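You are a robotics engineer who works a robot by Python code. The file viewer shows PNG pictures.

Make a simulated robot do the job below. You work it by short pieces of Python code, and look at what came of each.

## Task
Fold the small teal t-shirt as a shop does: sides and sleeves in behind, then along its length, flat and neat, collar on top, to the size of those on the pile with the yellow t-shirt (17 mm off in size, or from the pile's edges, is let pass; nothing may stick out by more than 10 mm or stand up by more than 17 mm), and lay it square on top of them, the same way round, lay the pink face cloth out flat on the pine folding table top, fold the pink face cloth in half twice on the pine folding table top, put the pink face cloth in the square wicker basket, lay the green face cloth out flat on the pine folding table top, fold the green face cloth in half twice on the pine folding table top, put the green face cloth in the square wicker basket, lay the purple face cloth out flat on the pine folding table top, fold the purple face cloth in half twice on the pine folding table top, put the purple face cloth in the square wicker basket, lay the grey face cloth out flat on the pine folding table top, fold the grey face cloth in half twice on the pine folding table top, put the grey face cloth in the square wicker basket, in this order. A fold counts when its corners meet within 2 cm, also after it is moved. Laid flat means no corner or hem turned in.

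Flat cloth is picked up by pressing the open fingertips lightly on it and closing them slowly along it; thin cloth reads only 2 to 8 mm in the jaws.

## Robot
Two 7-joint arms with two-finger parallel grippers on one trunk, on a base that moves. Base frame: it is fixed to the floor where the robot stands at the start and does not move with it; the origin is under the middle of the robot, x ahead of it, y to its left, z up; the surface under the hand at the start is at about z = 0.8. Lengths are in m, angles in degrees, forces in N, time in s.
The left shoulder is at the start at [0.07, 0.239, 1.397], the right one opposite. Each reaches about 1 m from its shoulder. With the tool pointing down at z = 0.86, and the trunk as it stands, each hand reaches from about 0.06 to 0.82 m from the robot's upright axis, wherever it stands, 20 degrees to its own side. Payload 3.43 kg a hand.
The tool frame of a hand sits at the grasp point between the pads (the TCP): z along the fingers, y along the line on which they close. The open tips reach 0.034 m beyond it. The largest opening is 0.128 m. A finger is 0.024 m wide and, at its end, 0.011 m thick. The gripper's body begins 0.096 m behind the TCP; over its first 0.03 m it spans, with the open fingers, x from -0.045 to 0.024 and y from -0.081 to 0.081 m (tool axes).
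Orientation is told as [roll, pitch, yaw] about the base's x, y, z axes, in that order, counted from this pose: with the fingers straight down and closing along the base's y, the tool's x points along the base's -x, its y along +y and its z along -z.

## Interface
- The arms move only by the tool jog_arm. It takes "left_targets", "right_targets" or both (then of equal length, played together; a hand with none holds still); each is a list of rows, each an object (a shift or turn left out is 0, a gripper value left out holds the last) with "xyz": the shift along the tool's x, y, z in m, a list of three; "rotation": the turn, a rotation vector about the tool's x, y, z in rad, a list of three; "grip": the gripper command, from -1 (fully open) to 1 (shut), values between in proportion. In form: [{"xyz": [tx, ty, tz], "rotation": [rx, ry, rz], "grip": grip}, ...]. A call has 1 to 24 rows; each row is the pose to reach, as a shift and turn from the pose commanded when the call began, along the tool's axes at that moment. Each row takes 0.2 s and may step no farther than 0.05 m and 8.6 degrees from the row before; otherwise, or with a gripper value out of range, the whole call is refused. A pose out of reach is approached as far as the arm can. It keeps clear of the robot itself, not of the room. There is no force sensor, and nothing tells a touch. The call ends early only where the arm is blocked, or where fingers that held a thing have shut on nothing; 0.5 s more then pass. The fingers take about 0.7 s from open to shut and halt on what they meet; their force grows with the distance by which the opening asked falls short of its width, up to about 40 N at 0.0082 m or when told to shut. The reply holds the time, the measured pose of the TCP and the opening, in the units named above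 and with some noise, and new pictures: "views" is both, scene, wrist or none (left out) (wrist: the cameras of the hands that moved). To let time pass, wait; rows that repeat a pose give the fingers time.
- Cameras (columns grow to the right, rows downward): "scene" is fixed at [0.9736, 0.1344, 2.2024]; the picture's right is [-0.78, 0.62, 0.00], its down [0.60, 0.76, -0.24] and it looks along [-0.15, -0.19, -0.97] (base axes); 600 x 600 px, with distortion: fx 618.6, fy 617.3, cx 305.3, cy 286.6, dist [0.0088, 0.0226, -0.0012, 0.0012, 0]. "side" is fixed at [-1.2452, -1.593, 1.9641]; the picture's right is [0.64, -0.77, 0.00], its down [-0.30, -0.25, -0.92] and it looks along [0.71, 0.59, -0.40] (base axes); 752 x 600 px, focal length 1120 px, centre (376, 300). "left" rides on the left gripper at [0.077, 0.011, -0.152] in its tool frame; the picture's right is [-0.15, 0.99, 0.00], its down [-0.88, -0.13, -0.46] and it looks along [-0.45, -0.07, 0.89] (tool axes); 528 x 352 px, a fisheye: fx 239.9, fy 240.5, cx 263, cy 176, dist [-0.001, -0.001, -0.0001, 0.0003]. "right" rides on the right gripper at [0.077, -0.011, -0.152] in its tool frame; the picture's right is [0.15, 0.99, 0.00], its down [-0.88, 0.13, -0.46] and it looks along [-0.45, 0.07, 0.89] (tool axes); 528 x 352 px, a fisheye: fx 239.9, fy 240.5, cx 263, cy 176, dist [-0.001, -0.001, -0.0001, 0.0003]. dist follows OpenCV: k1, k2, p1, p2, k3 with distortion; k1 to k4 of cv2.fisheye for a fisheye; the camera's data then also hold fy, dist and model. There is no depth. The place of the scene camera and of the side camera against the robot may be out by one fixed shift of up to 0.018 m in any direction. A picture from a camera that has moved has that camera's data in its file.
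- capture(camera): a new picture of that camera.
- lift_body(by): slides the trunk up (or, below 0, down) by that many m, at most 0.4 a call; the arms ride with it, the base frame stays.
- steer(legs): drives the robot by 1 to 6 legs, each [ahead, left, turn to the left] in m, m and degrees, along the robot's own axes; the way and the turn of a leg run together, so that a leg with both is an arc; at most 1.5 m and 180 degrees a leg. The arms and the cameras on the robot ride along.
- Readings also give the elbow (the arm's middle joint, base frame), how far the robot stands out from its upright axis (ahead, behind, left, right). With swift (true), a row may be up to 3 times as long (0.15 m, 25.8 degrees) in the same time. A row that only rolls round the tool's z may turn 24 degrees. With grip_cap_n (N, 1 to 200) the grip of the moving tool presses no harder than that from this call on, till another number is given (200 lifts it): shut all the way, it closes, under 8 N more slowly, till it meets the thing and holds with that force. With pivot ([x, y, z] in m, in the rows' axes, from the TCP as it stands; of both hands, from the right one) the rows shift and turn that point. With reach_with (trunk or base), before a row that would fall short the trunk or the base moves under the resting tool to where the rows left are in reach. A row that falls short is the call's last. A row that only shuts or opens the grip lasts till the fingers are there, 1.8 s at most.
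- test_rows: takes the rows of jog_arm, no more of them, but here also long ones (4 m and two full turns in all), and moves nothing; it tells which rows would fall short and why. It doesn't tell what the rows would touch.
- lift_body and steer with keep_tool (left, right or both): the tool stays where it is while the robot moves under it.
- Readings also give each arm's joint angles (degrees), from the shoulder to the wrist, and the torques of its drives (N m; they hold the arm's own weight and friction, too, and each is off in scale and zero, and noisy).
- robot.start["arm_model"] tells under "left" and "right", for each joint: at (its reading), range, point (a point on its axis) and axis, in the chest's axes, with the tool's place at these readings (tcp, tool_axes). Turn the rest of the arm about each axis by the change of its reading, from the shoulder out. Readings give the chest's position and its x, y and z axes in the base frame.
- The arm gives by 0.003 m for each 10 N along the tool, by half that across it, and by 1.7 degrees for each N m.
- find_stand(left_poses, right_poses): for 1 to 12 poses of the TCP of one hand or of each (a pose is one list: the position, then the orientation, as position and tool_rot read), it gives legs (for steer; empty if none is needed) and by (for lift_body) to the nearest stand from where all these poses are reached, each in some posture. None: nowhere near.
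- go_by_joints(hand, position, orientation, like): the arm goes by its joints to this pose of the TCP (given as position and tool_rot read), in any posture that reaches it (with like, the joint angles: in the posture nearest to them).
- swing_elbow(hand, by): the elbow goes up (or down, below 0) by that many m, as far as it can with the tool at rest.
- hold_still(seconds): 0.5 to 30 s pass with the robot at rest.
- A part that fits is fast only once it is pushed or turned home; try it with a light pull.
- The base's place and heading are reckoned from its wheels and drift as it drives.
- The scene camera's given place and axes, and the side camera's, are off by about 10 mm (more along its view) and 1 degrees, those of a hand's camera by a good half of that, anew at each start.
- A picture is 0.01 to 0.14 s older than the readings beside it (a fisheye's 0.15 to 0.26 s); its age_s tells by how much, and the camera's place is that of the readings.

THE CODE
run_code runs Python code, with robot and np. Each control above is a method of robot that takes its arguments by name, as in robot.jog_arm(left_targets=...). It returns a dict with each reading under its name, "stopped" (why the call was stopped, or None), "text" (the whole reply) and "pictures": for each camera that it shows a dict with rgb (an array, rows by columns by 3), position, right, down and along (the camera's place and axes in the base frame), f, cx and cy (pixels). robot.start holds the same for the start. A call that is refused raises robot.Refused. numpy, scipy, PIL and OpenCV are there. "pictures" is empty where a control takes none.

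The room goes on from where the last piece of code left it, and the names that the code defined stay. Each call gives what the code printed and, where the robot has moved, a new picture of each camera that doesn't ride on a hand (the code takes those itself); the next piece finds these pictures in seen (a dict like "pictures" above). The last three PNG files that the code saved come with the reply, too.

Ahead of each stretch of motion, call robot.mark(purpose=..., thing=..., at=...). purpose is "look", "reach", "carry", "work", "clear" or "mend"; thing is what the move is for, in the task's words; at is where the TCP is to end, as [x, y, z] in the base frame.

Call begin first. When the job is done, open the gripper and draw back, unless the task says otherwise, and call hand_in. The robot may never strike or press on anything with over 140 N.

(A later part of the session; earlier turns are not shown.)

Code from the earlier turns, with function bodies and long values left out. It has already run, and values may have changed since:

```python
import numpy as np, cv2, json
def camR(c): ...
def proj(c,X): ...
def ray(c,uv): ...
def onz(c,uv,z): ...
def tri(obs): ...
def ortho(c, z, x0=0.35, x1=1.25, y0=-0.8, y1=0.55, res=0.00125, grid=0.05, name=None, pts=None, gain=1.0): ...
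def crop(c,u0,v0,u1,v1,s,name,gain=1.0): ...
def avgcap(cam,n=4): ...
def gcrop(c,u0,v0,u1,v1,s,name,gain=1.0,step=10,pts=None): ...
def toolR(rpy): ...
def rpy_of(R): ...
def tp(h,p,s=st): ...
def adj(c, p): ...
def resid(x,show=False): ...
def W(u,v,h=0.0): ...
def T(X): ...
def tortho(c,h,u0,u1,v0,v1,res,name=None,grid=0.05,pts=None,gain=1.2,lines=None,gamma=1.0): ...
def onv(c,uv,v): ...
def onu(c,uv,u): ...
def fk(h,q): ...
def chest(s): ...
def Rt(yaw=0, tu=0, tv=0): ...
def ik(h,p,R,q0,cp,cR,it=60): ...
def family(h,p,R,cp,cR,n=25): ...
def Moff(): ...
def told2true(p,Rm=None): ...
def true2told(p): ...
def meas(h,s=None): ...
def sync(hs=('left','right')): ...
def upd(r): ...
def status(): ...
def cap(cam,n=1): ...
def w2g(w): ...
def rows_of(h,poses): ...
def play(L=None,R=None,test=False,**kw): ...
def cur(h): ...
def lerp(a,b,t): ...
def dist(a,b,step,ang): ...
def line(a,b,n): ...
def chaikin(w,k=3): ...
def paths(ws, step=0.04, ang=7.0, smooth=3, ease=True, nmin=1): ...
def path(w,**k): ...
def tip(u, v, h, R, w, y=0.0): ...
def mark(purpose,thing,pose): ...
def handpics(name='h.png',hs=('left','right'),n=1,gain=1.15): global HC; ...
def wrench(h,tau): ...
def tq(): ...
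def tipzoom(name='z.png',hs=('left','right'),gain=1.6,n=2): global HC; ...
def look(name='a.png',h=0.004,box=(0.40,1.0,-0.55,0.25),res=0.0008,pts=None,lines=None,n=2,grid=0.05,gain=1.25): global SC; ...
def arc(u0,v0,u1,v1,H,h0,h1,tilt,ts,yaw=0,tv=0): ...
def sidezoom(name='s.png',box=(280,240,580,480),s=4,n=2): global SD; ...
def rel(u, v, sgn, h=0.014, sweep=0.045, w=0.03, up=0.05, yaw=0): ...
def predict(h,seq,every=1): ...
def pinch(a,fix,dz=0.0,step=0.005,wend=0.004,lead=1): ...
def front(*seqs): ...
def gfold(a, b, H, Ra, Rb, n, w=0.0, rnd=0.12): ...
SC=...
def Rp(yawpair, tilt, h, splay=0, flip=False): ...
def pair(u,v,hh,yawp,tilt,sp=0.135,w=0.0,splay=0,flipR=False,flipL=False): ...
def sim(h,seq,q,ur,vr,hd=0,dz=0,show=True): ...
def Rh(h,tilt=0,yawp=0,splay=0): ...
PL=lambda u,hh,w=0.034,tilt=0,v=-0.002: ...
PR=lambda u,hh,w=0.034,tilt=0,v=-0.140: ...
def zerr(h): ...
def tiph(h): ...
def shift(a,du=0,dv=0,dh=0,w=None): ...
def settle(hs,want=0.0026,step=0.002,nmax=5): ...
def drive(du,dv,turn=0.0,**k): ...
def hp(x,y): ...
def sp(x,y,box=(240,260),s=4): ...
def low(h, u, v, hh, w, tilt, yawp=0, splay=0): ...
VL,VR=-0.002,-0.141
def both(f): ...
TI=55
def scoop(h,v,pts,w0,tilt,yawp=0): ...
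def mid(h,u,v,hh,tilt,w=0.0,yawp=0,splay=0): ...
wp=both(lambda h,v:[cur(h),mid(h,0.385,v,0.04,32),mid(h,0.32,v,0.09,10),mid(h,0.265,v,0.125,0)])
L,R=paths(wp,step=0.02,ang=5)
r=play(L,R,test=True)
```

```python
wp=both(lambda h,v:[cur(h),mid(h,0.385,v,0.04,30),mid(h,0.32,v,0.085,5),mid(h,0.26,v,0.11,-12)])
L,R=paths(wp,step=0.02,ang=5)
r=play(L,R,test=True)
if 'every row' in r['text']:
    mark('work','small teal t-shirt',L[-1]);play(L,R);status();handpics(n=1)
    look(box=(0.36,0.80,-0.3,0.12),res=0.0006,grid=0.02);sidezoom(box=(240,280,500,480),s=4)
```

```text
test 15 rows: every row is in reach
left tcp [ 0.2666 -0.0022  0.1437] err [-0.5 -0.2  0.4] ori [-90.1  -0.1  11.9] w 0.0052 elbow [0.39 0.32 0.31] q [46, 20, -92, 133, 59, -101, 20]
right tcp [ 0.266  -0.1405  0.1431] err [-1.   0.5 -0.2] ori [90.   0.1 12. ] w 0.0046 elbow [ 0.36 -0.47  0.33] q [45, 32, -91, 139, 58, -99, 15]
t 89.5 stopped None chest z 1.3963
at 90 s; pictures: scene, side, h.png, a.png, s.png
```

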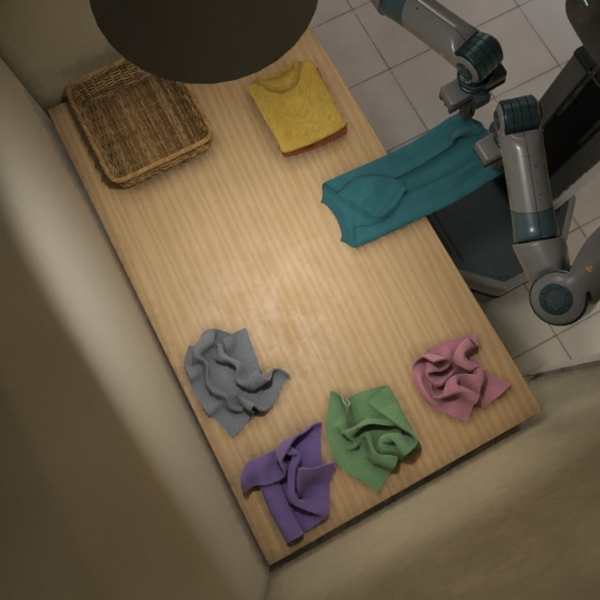

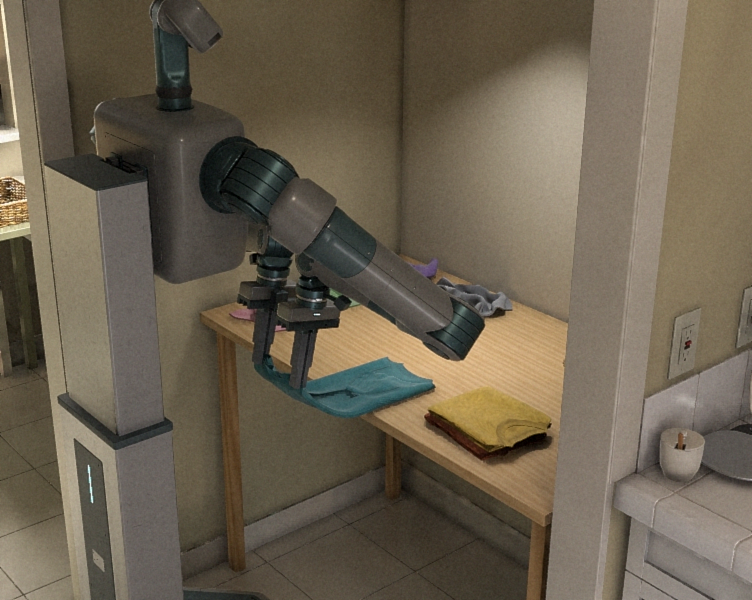

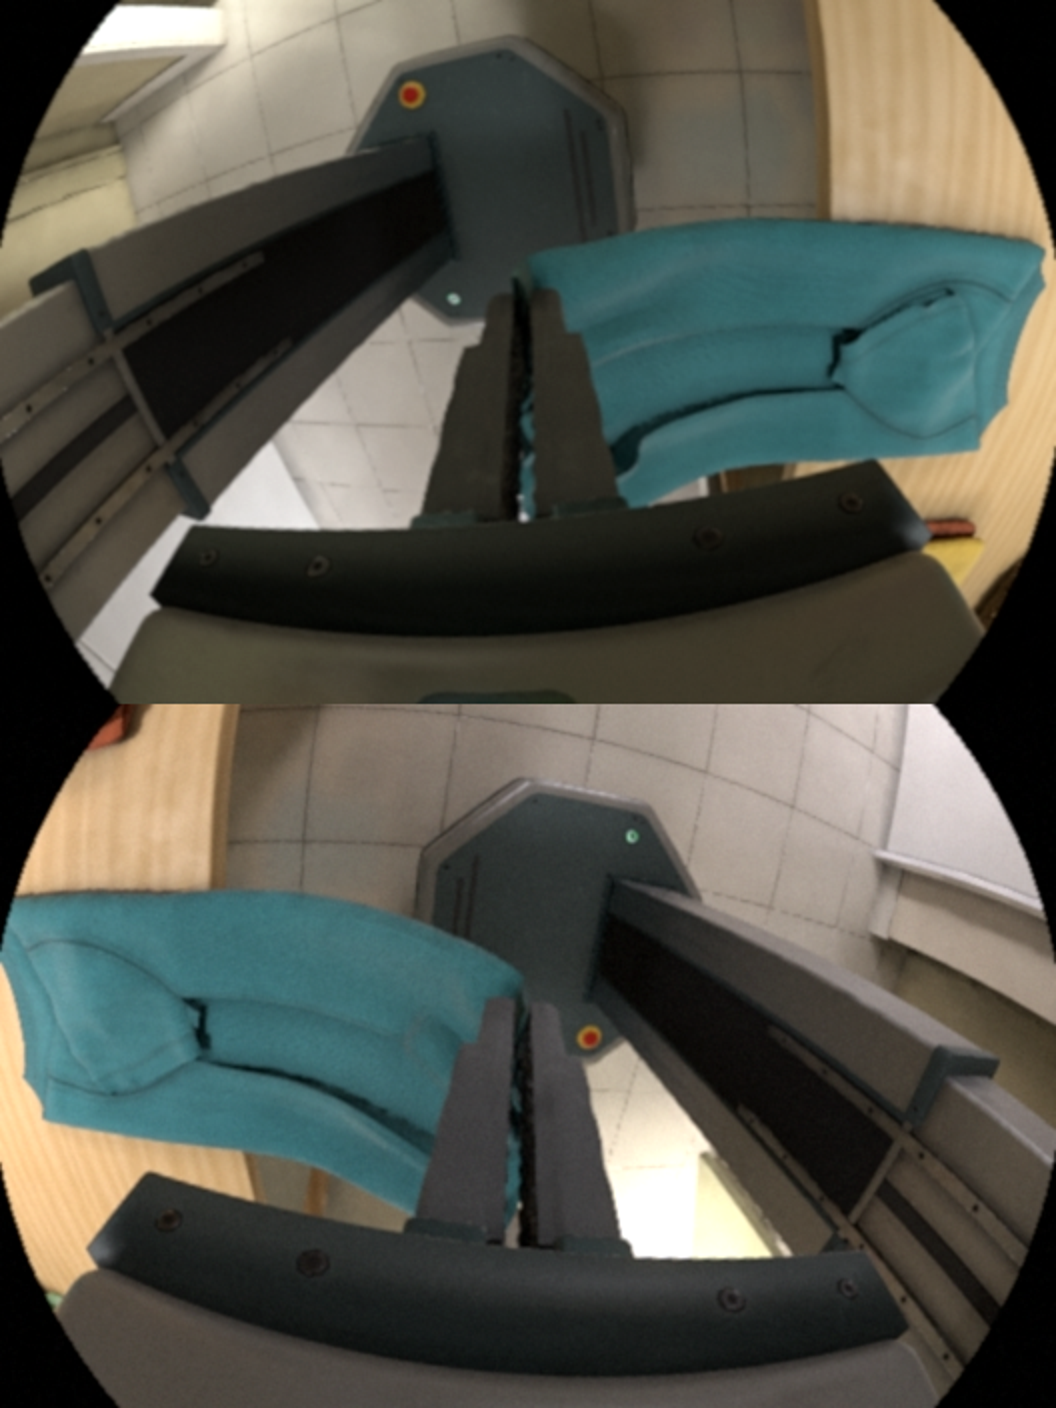

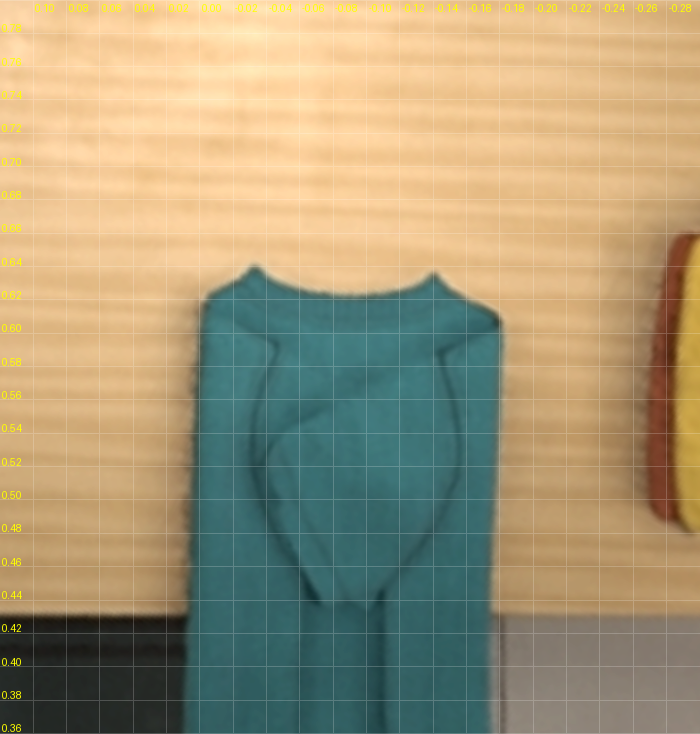

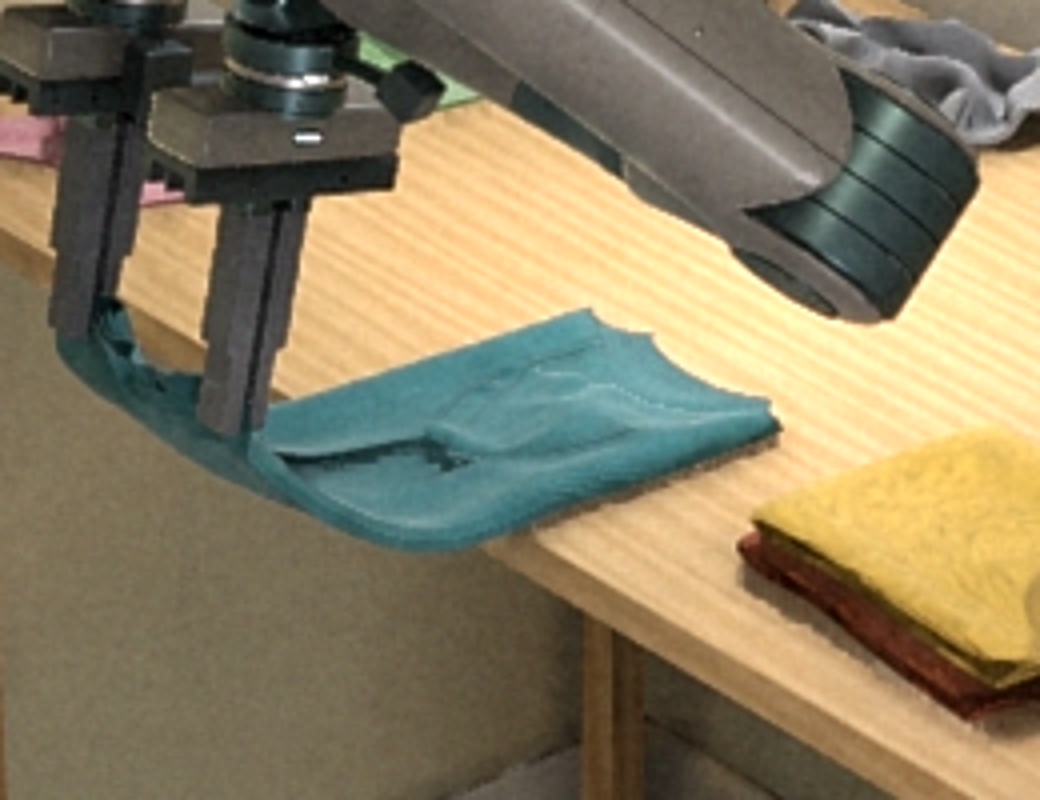

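```python
VL,VR=-0.012,-0.151
a=[mid('left',0.241,VL,0.108,-15),mid('right',0.246,VR,0.108,-15)]
play(line(cur('left'),a[0],3),line(cur('right'),a[1],3))
look(box=(0.36,0.80,-0.3,0.12),res=0.0006,grid=0.02)
def teal_mask(im):
    im=im.astype(int);return ((im[...,1]-im[...,0]>18)&(im[...,2]-im[...,0]>18)&(im[...,1]>60))
im=tortho(SC,0.004,0.36,0.80,-0.3,0.12,0.0005);m=teal_mask(im)
us=0.80-0.0005*np.arange(m.shape[0]);vs=0.12-0.0005*np.arange(m.shape[1])
for lo,hi in[(-0.08,0.0),(-0.17,-0.1)]:
    c=(vs>lo)&(vs<hi);rr,cc=np.nonzero(m[:,c]);i=rr.argmin();print('tip',us[rr[i]].round(4),vs[c][cc[i]].round(4))
for u in[0.58,0.52,0.45]:
    c=np.nonzero(m[int((0.8-u)/0.0005)])[0];print(u,vs[c.min()].round(4),vs[c.max()].round(4))
status()
```

```text
tip 0.6185 -0.029
tip 0.6165 -0.136
0.58 0.0 -0.1765
0.52 0.001 -0.1765
0.45 0.001 -0.1745
left tcp [ 0.2495 -0.0119  0.1413] err [-0.3  0.1  0.5] ori [-90.   -0.1  15. ] w 0.0052 elbow [0.38 0.31 0.3 ] q [45, 19, -92, 132, 61, -100, 20]
right tcp [ 0.2536 -0.1514  0.1408] err [-1.2 -0.4 -0. ] ori [89.9 -0.1 14.8] w 0.0046 elbow [ 0.36 -0.48  0.33] q [44, 34, -91, 139, 59, -98, 14]
t 90.8 stopped None chest z 1.3963
at 91 s; pictures: scene, side, a.png
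```

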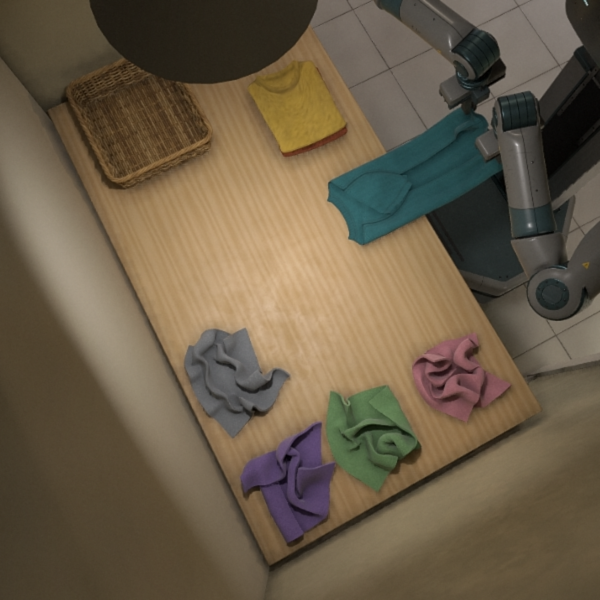

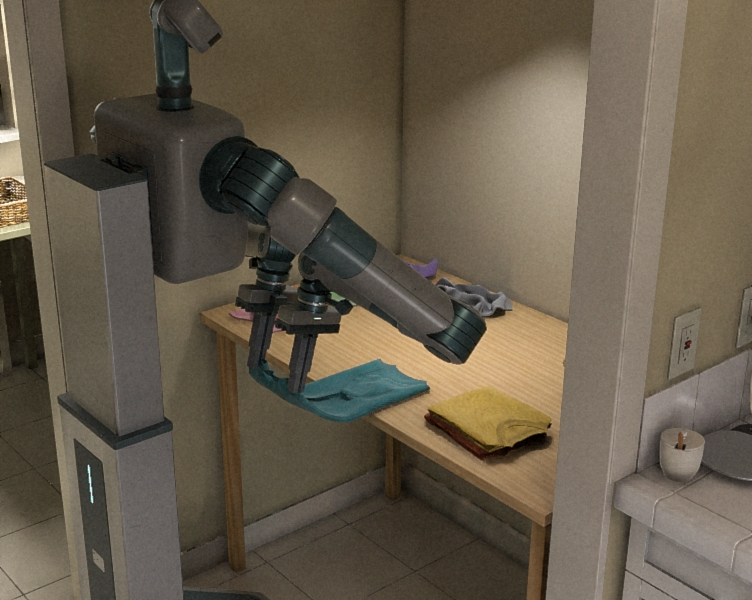

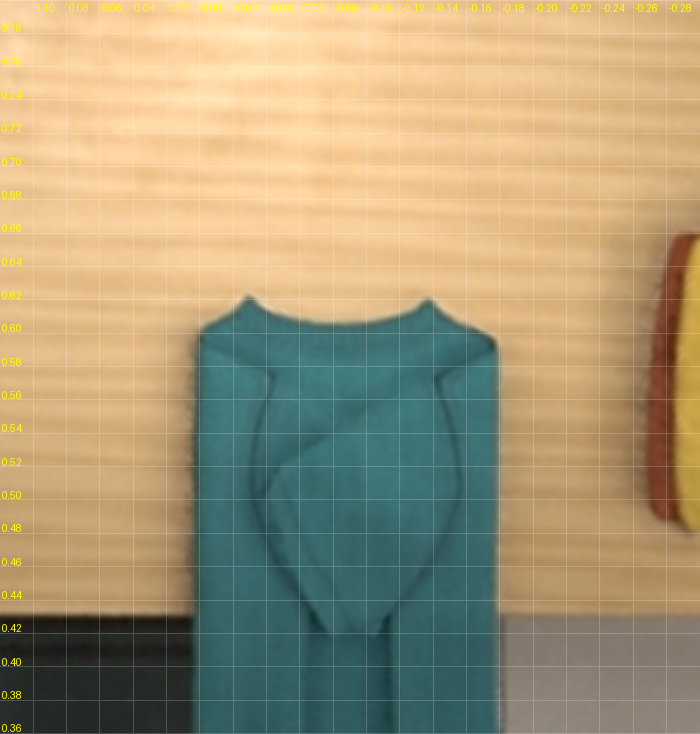

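```python
VL,VR=-0.0175,-0.1565
wp=both(lambda h,v:[cur(h),mid(h,0.31,v,0.175,-15),mid(h,0.39,v,0.205,-12),mid(h,0.43,v,0.165,-15),mid(h,0.565,v,0.03,-28)])
L,R=paths(wp,step=0.024,ang=5)
r=play(L,R,test=True)
if 'every row' in r['text']:
    mark('work','small teal t-shirt',L[-1]);play(L,R);status();handpics(n=1)
    look(box=(0.36,0.70,-0.3,0.12),res=0.0005,grid=0.02,h=0.01);sidezoom(box=(280,330,480,460),s=6)
```

```text
test 19 rows: every row is in reach
left tcp [ 0.5805 -0.0182  0.0605] err [-0.5 -0.7  0.5] ori [-90.2  -0.   27.5] w 0.0052 elbow [0.46 0.21 0.38] q [58, 5, -83, 54, 83, -93, -42]
right tcp [ 0.5802 -0.1567  0.0595] err [-0.7 -0.2 -0.5] ori [90. -0. 28.] w 0.0046 elbow [ 0.45 -0.37  0.37] q [57, 18, -81, 63, 82, -94, -45]
t 96.1 stopped None chest z 1.3958
at 101 s; pictures: scene, side, h.png, a.png, s.png
```

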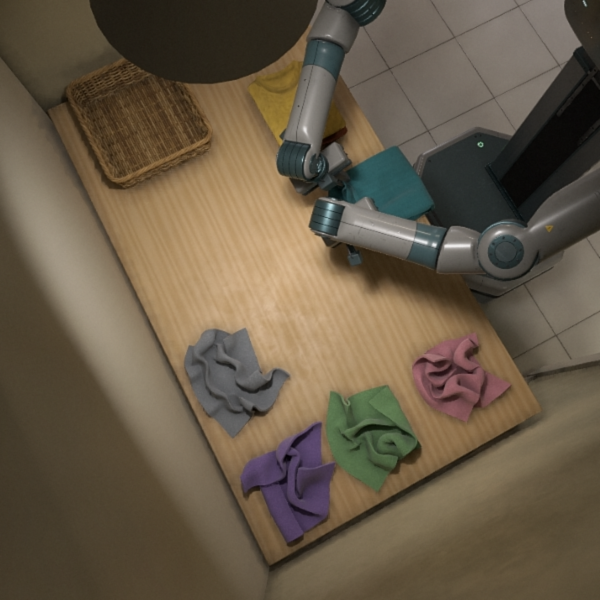

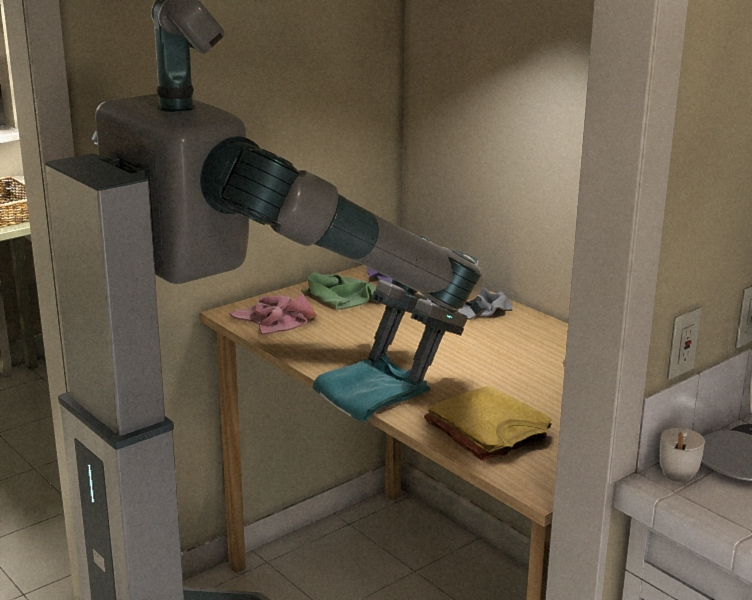

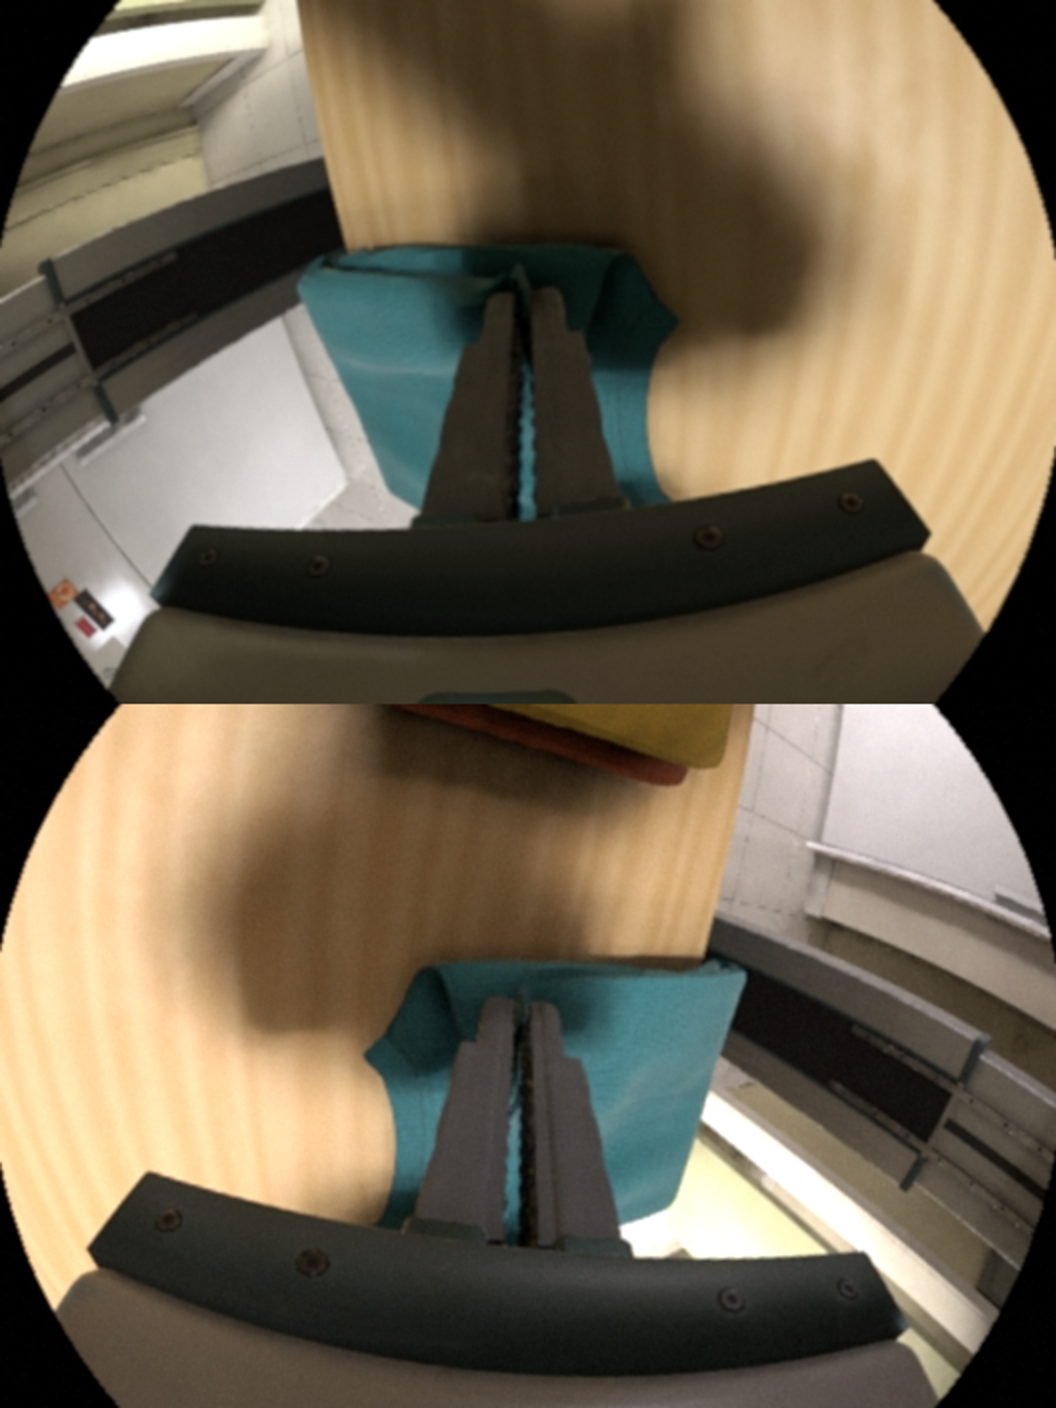

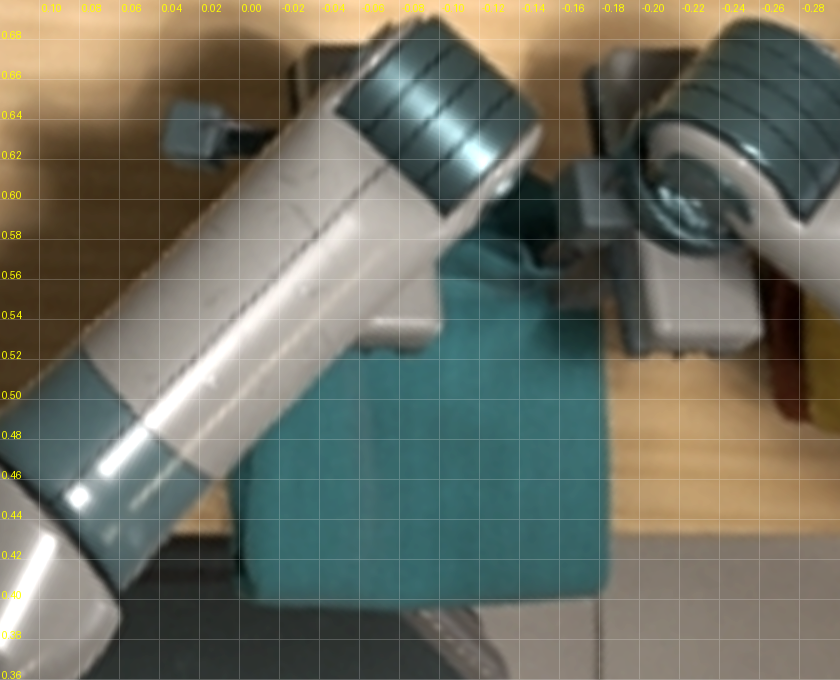

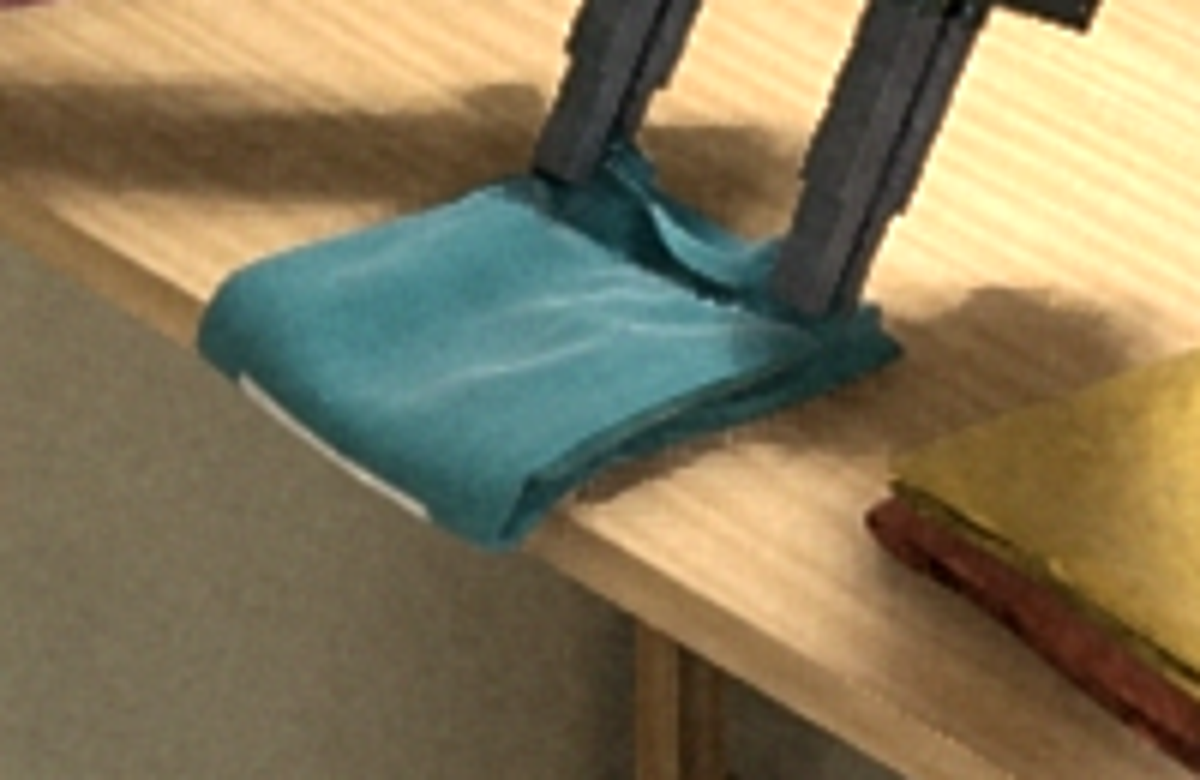

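```python
def relp(h,v,u,hh,w=0.024,sweep=0.034):
    a=mid(h,u,v,hh+0.003,-28)
    b=low(h,u-0.003,v,hh+0.003,w,-8);c=low(h,u+0.012,v,hh,w,0);d=low(h,u+sweep,v,hh,w,0);e=low(h,u+sweep+0.005,v,hh+0.035,w,5)
    return line(cur(h),a,2)+line(a,b,4)+line(b,c,2)+line(c,d,2)+line(d,e,2)
L,R=both(lambda h,v:relp(h,v,0.578,0.018))
r=play(L,R,test=True)
if 'every row' in r['text']:
    mark('clear','small teal t-shirt',L[-1]);play(L,R);status();handpics(n=2)
    look(box=(0.36,0.70,-0.3,0.12),res=0.0005,grid=0.02,h=0.01);sidezoom(box=(280,330,480,460),s=6)
```

```text
test 12 rows: every row is in reach
left tcp [ 0.6253 -0.0176  0.0886] err [-0.7 -0.1  0.7] ori [-90.1  -0.1  -4.9] w 0.0235 elbow [0.46 0.28 0.39] q [61, 15, -88, 83, 58, -79, -20]
right tcp [ 0.625  -0.1569  0.0885] err [-1.  -0.4  0.6] ori [90.1 -0.1 -4.8] w 0.0238 elbow [ 0.43 -0.44  0.39] q [58, 27, -84, 91, 57, -80, -25]
t 108.0 stopped None chest z 1.3962
at 108 s; pictures: scene, side, h.png, a.png, s.png
```

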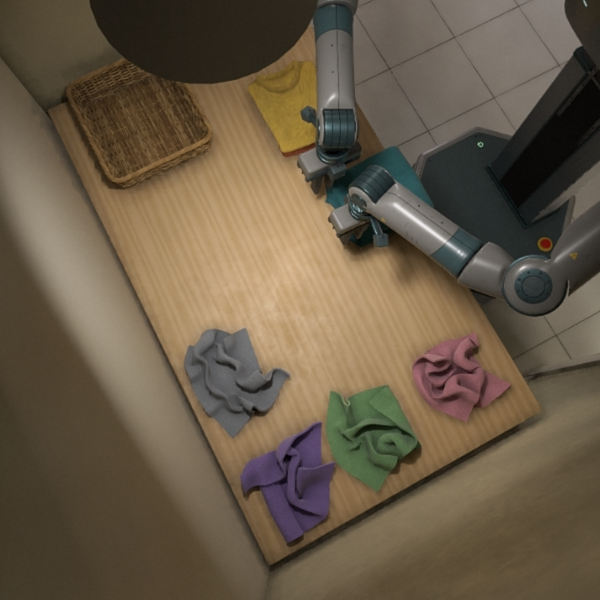

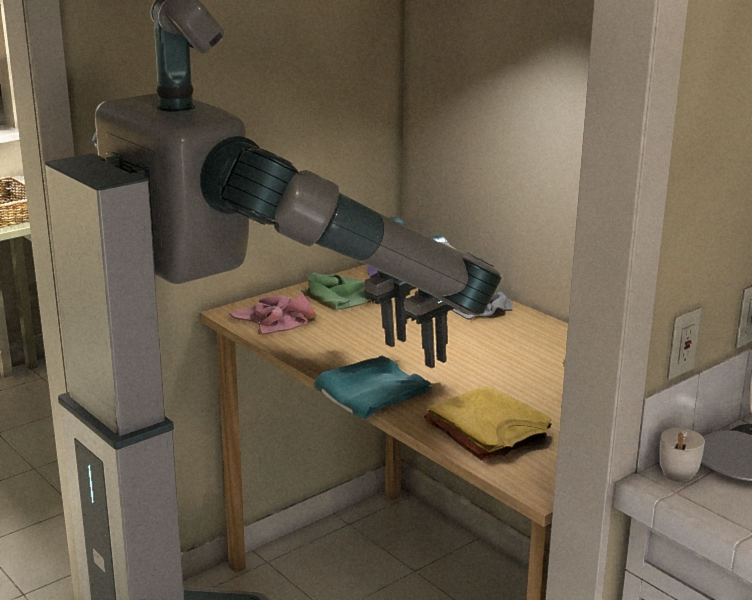

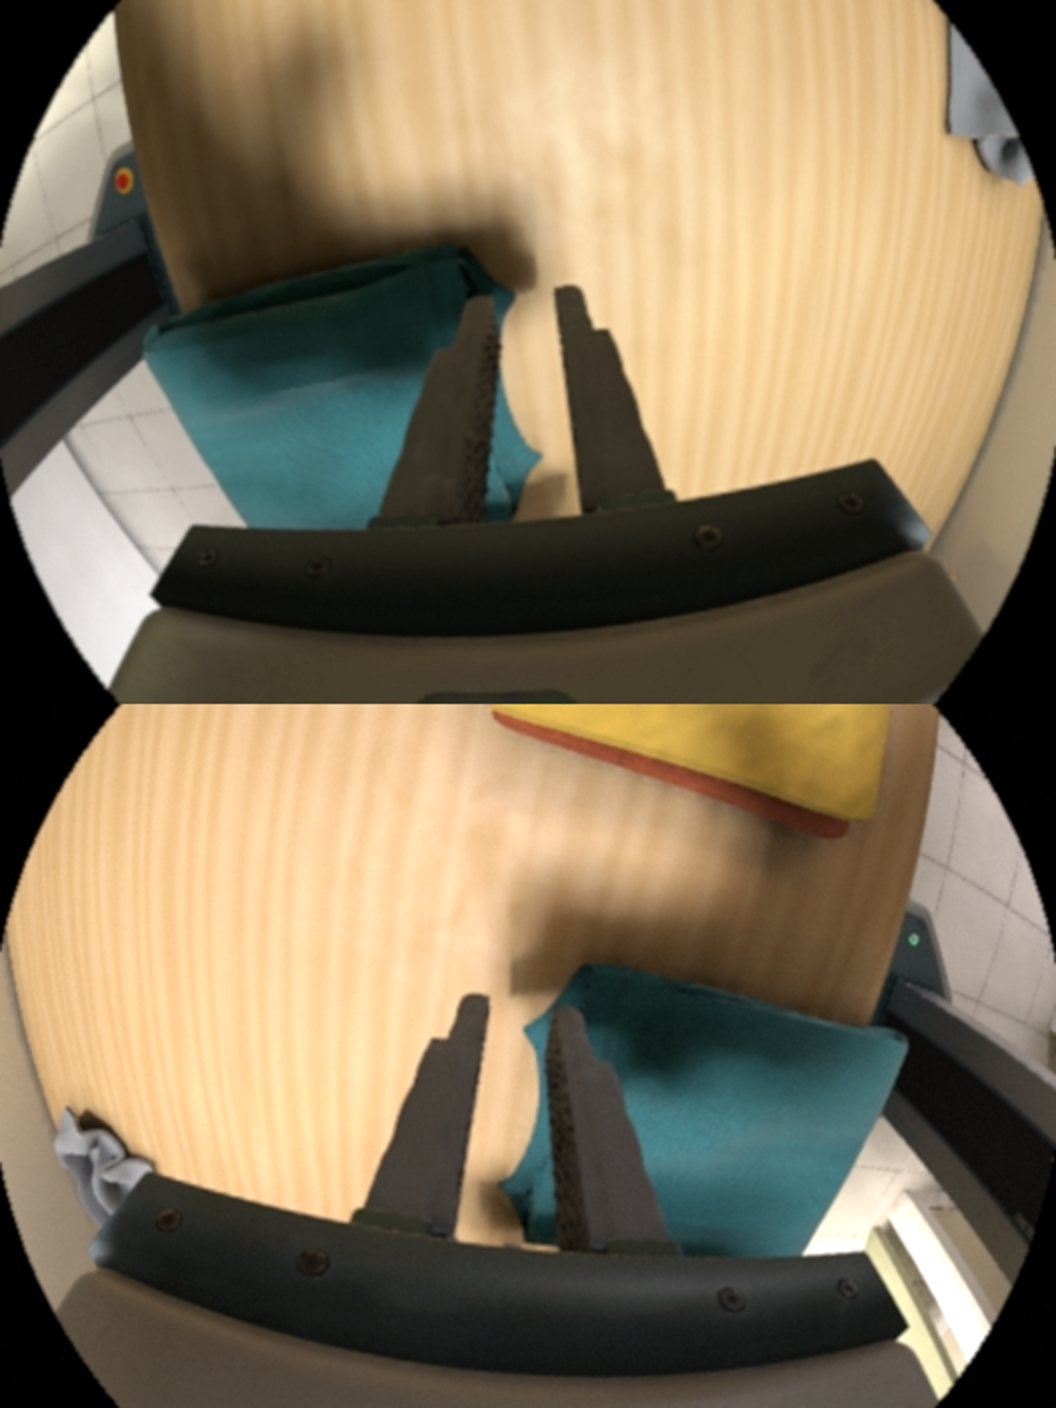

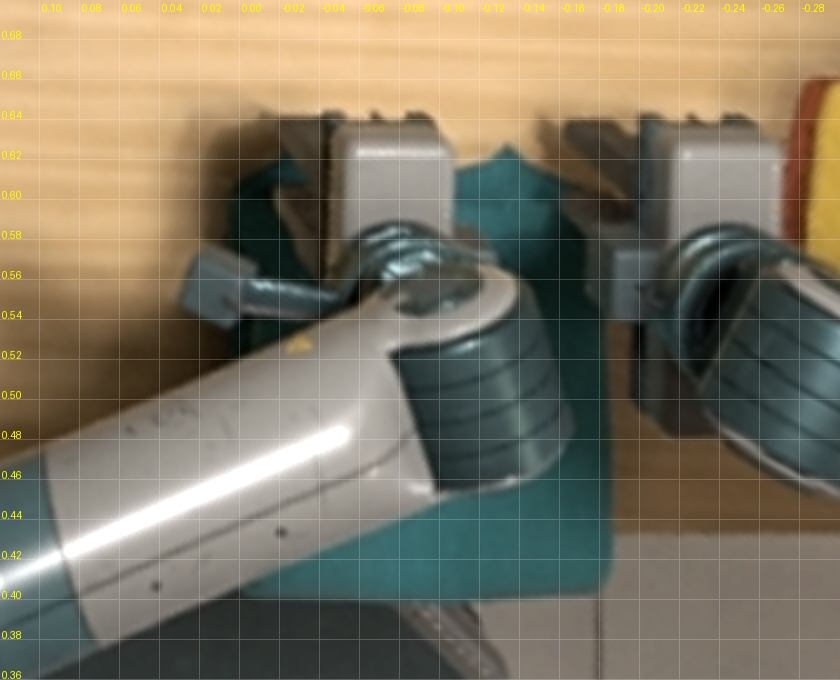

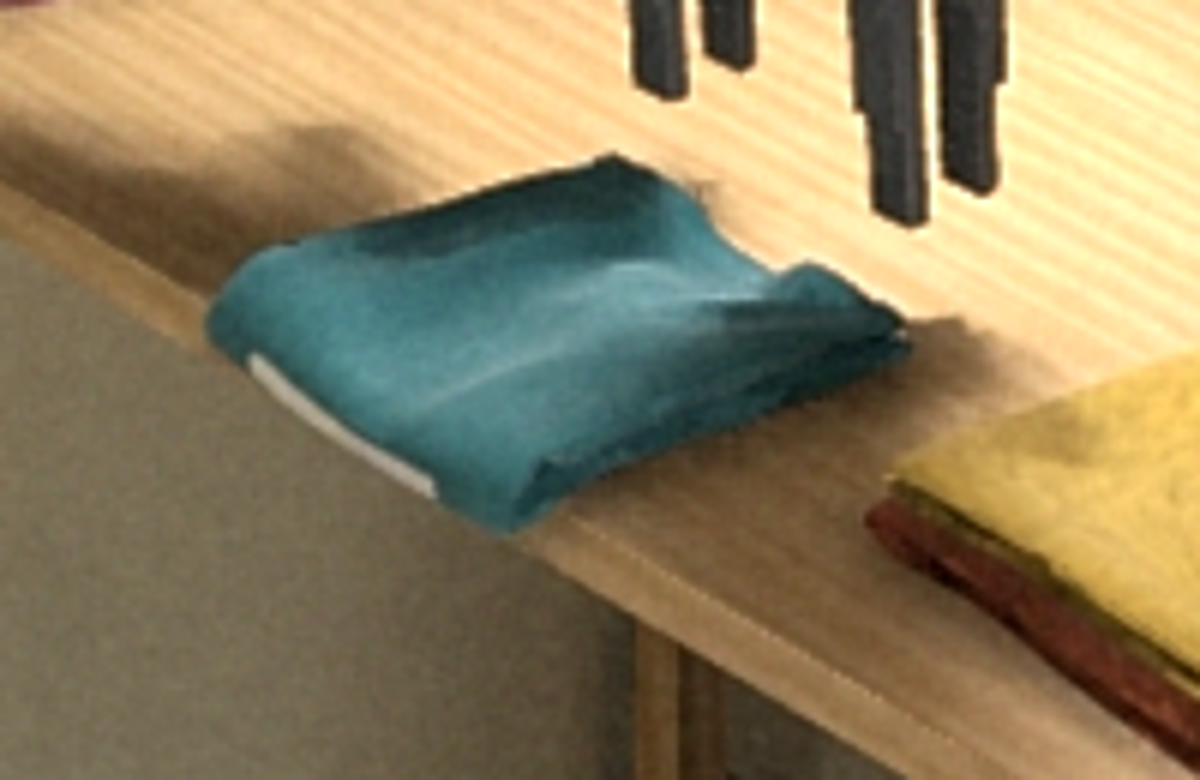

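```python
VL,VR=-0.0195,-0.1595
for TI in (62,58,55):
    wp=both(lambda h,v:[cur(h),low(h,0.45,v,0.075,0.07,25),low(h,0.365,v,0.035,0.10,42),low(h,0.37,v,-0.042,0.10,TI-4),low(h,0.418,v,-0.036,0.10,TI)])
    L,R=paths(wp)
    r=play(L,R,test=True)
    if 'every row' in r['text']: break
if 'every row' in r['text']:
    mark('reach','small teal t-shirt',L[-1]);play(L,R);status();handpics(n=2)
    look(box=(0.36,0.70,-0.55,0.12),res=0.0005,grid=0.02,h=0.01)
```

```text
test 11 rows: every row is in reach
left tcp [ 0.4101 -0.0196  0.0247] err [-1.4 -0.1  0.6] ori [-90.    0.2 -62. ] w 0.0995 elbow [0.3  0.29 0.23] q [32, 15, -115, 105, -34, -102, 20]
right tcp [ 0.4107 -0.1593  0.0242] err [-0.7  0.2  0.1] ori [ 90.2   0.2 -62.1] w 0.0998 elbow [ 0.28 -0.46  0.26] q [31, 30, -114, 112, -41, -96, 22]
t 110.7 stopped None chest z 1.3958
at 111 s; pictures: scene, side, h.png, a.png
```

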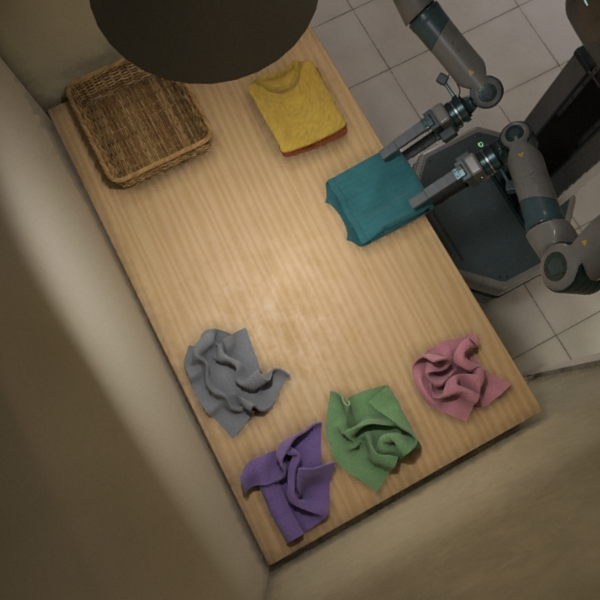

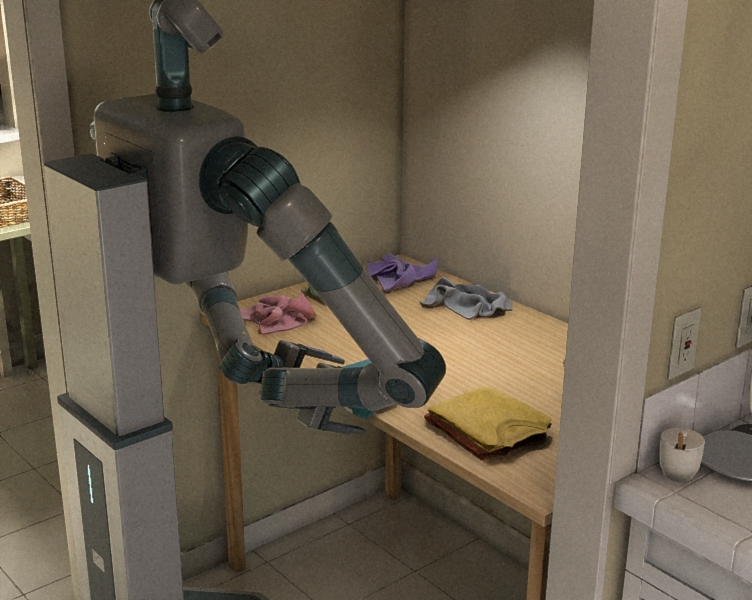

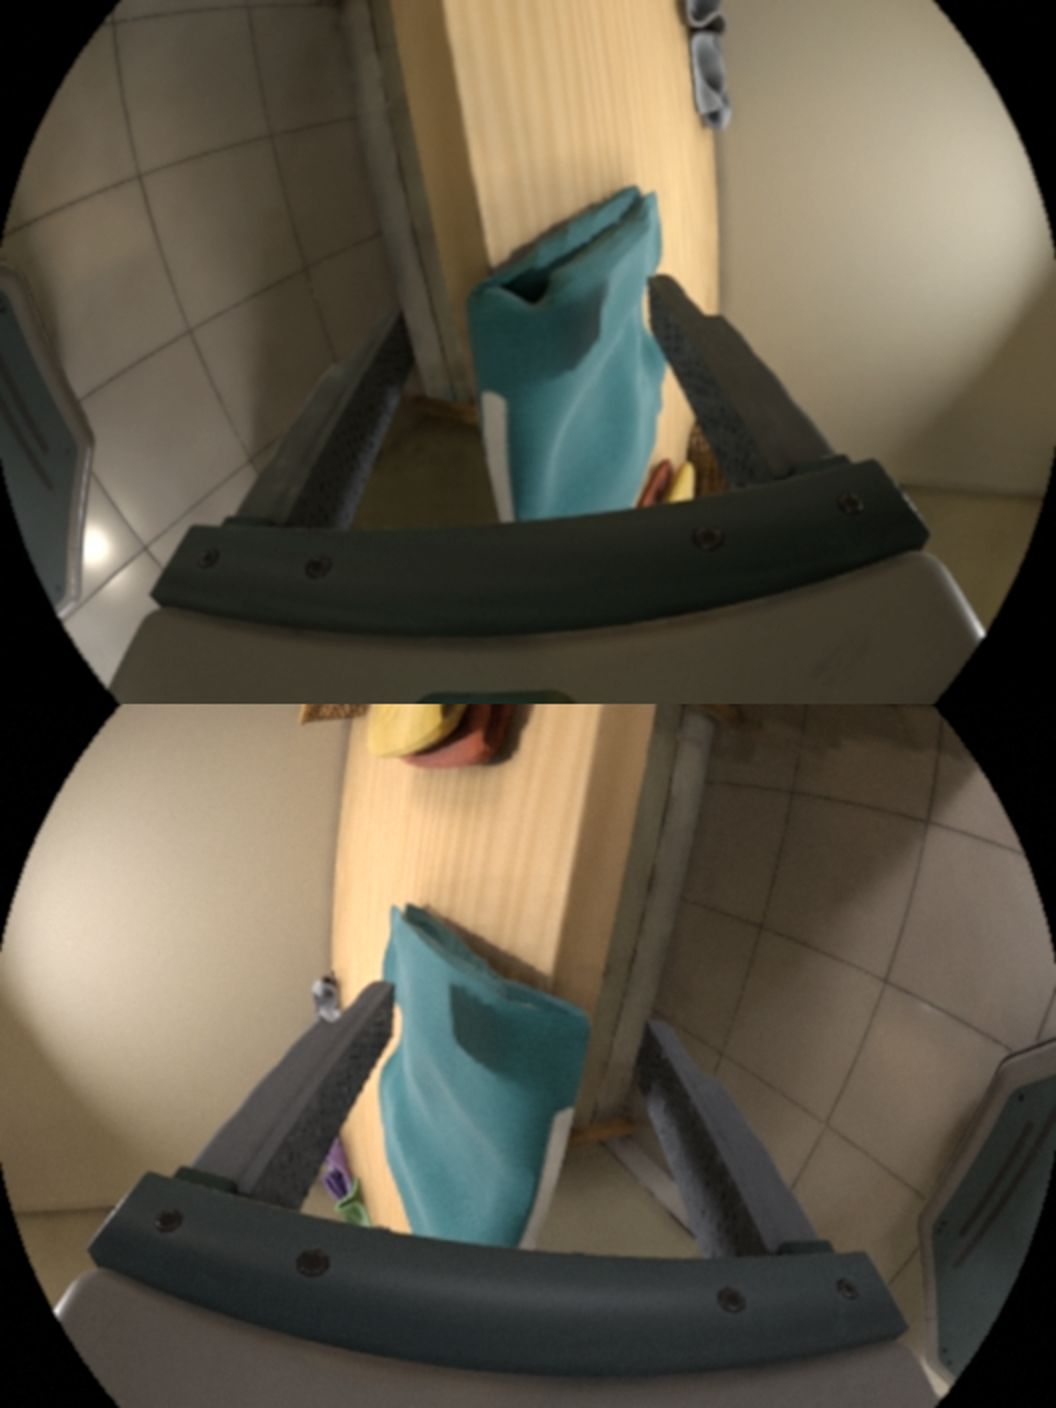

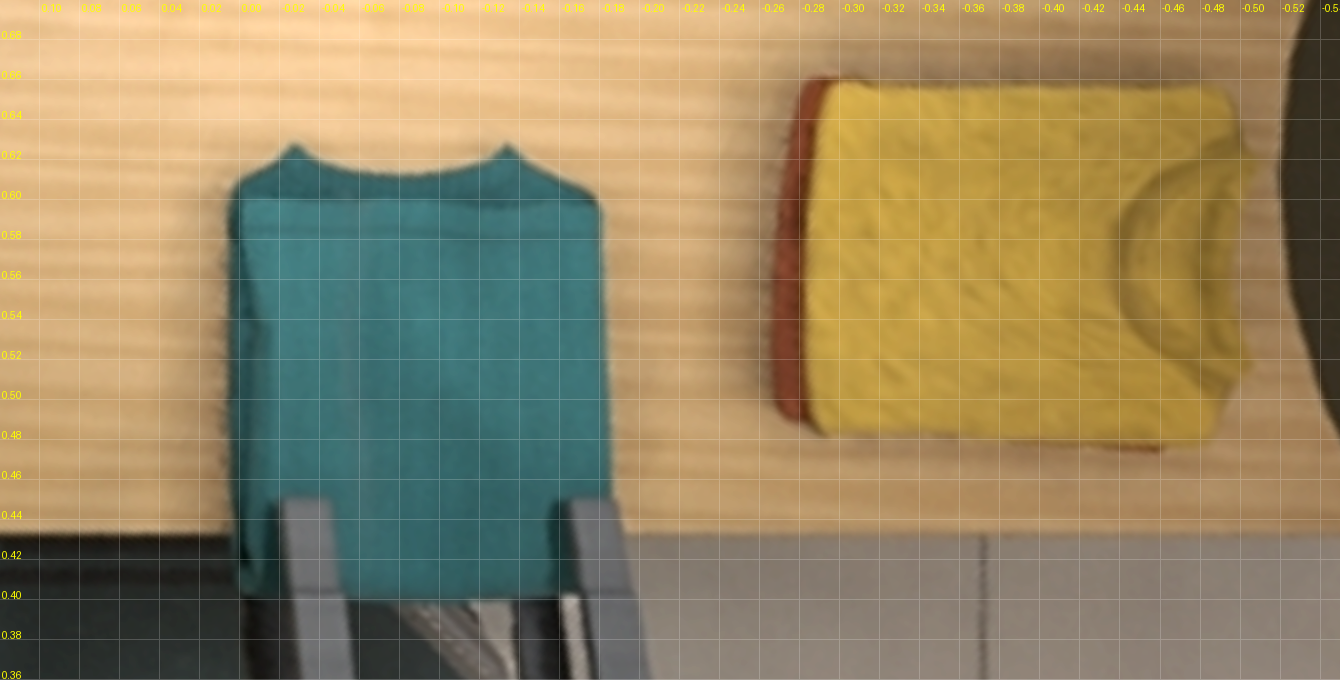

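```python
def scoop(h,v,pts,w0,tilt,yawp=0,wend=0.010):
    seq=[];a=cur(h)
    for (u,hh,n,w) in pts:
        b=low(h,u,v,hh,w,tilt,yawp);seq+=line(a,b,n);a=b
    u,hh,_,w=pts[-1];ws=[w]
    while ws[-1]>0.024: ws.append(ws[-1]-max(0.008,0.25*(ws[-1]-0.01)))
    pw=ws[1:]+[wend]*4;gs=ws+[0.0]*3
    for g,w in zip(gs,pw):
        p,R,_=low(h,u,v,hh,w,tilt,yawp);seq.append((p,R,g))
    return seq
L,R=both(lambda h,v:scoop(h,v,[(0.423,-0.020,1,0.09),(0.4225,0.003,3,0.06)],0.1,TI))
r=play(L,R,test=True)
if 'every row' in r['text']:
    mark('reach','small teal t-shirt',L[-1]);play(L,R);status();handpics(n=2)
    look(box=(0.36,0.70,-0.55,0.12),res=0.0005,grid=0.02,h=0.01)
```

```text
test 12 rows: every row is in reach
left tcp [ 0.3941 -0.0196  0.0251] err [-0.7 -0.1  1.7] ori [-90.1   0.1 -62. ] w 0.0081 elbow [0.26 0.3  0.22] q [26, 17, -109, 105, -40, -100, 15]
right tcp [ 0.3942 -0.1597  0.0253] err [-0.6 -0.2  1.9] ori [ 89.9   0.1 -62.4] w 0.0078 elbow [ 0.27 -0.46  0.25] q [29, 30, -114, 112, -43, -98, 22]
t 118.3 stopped None chest z 1.3962
at 122 s; pictures: scene, side, h.png, a.png
```

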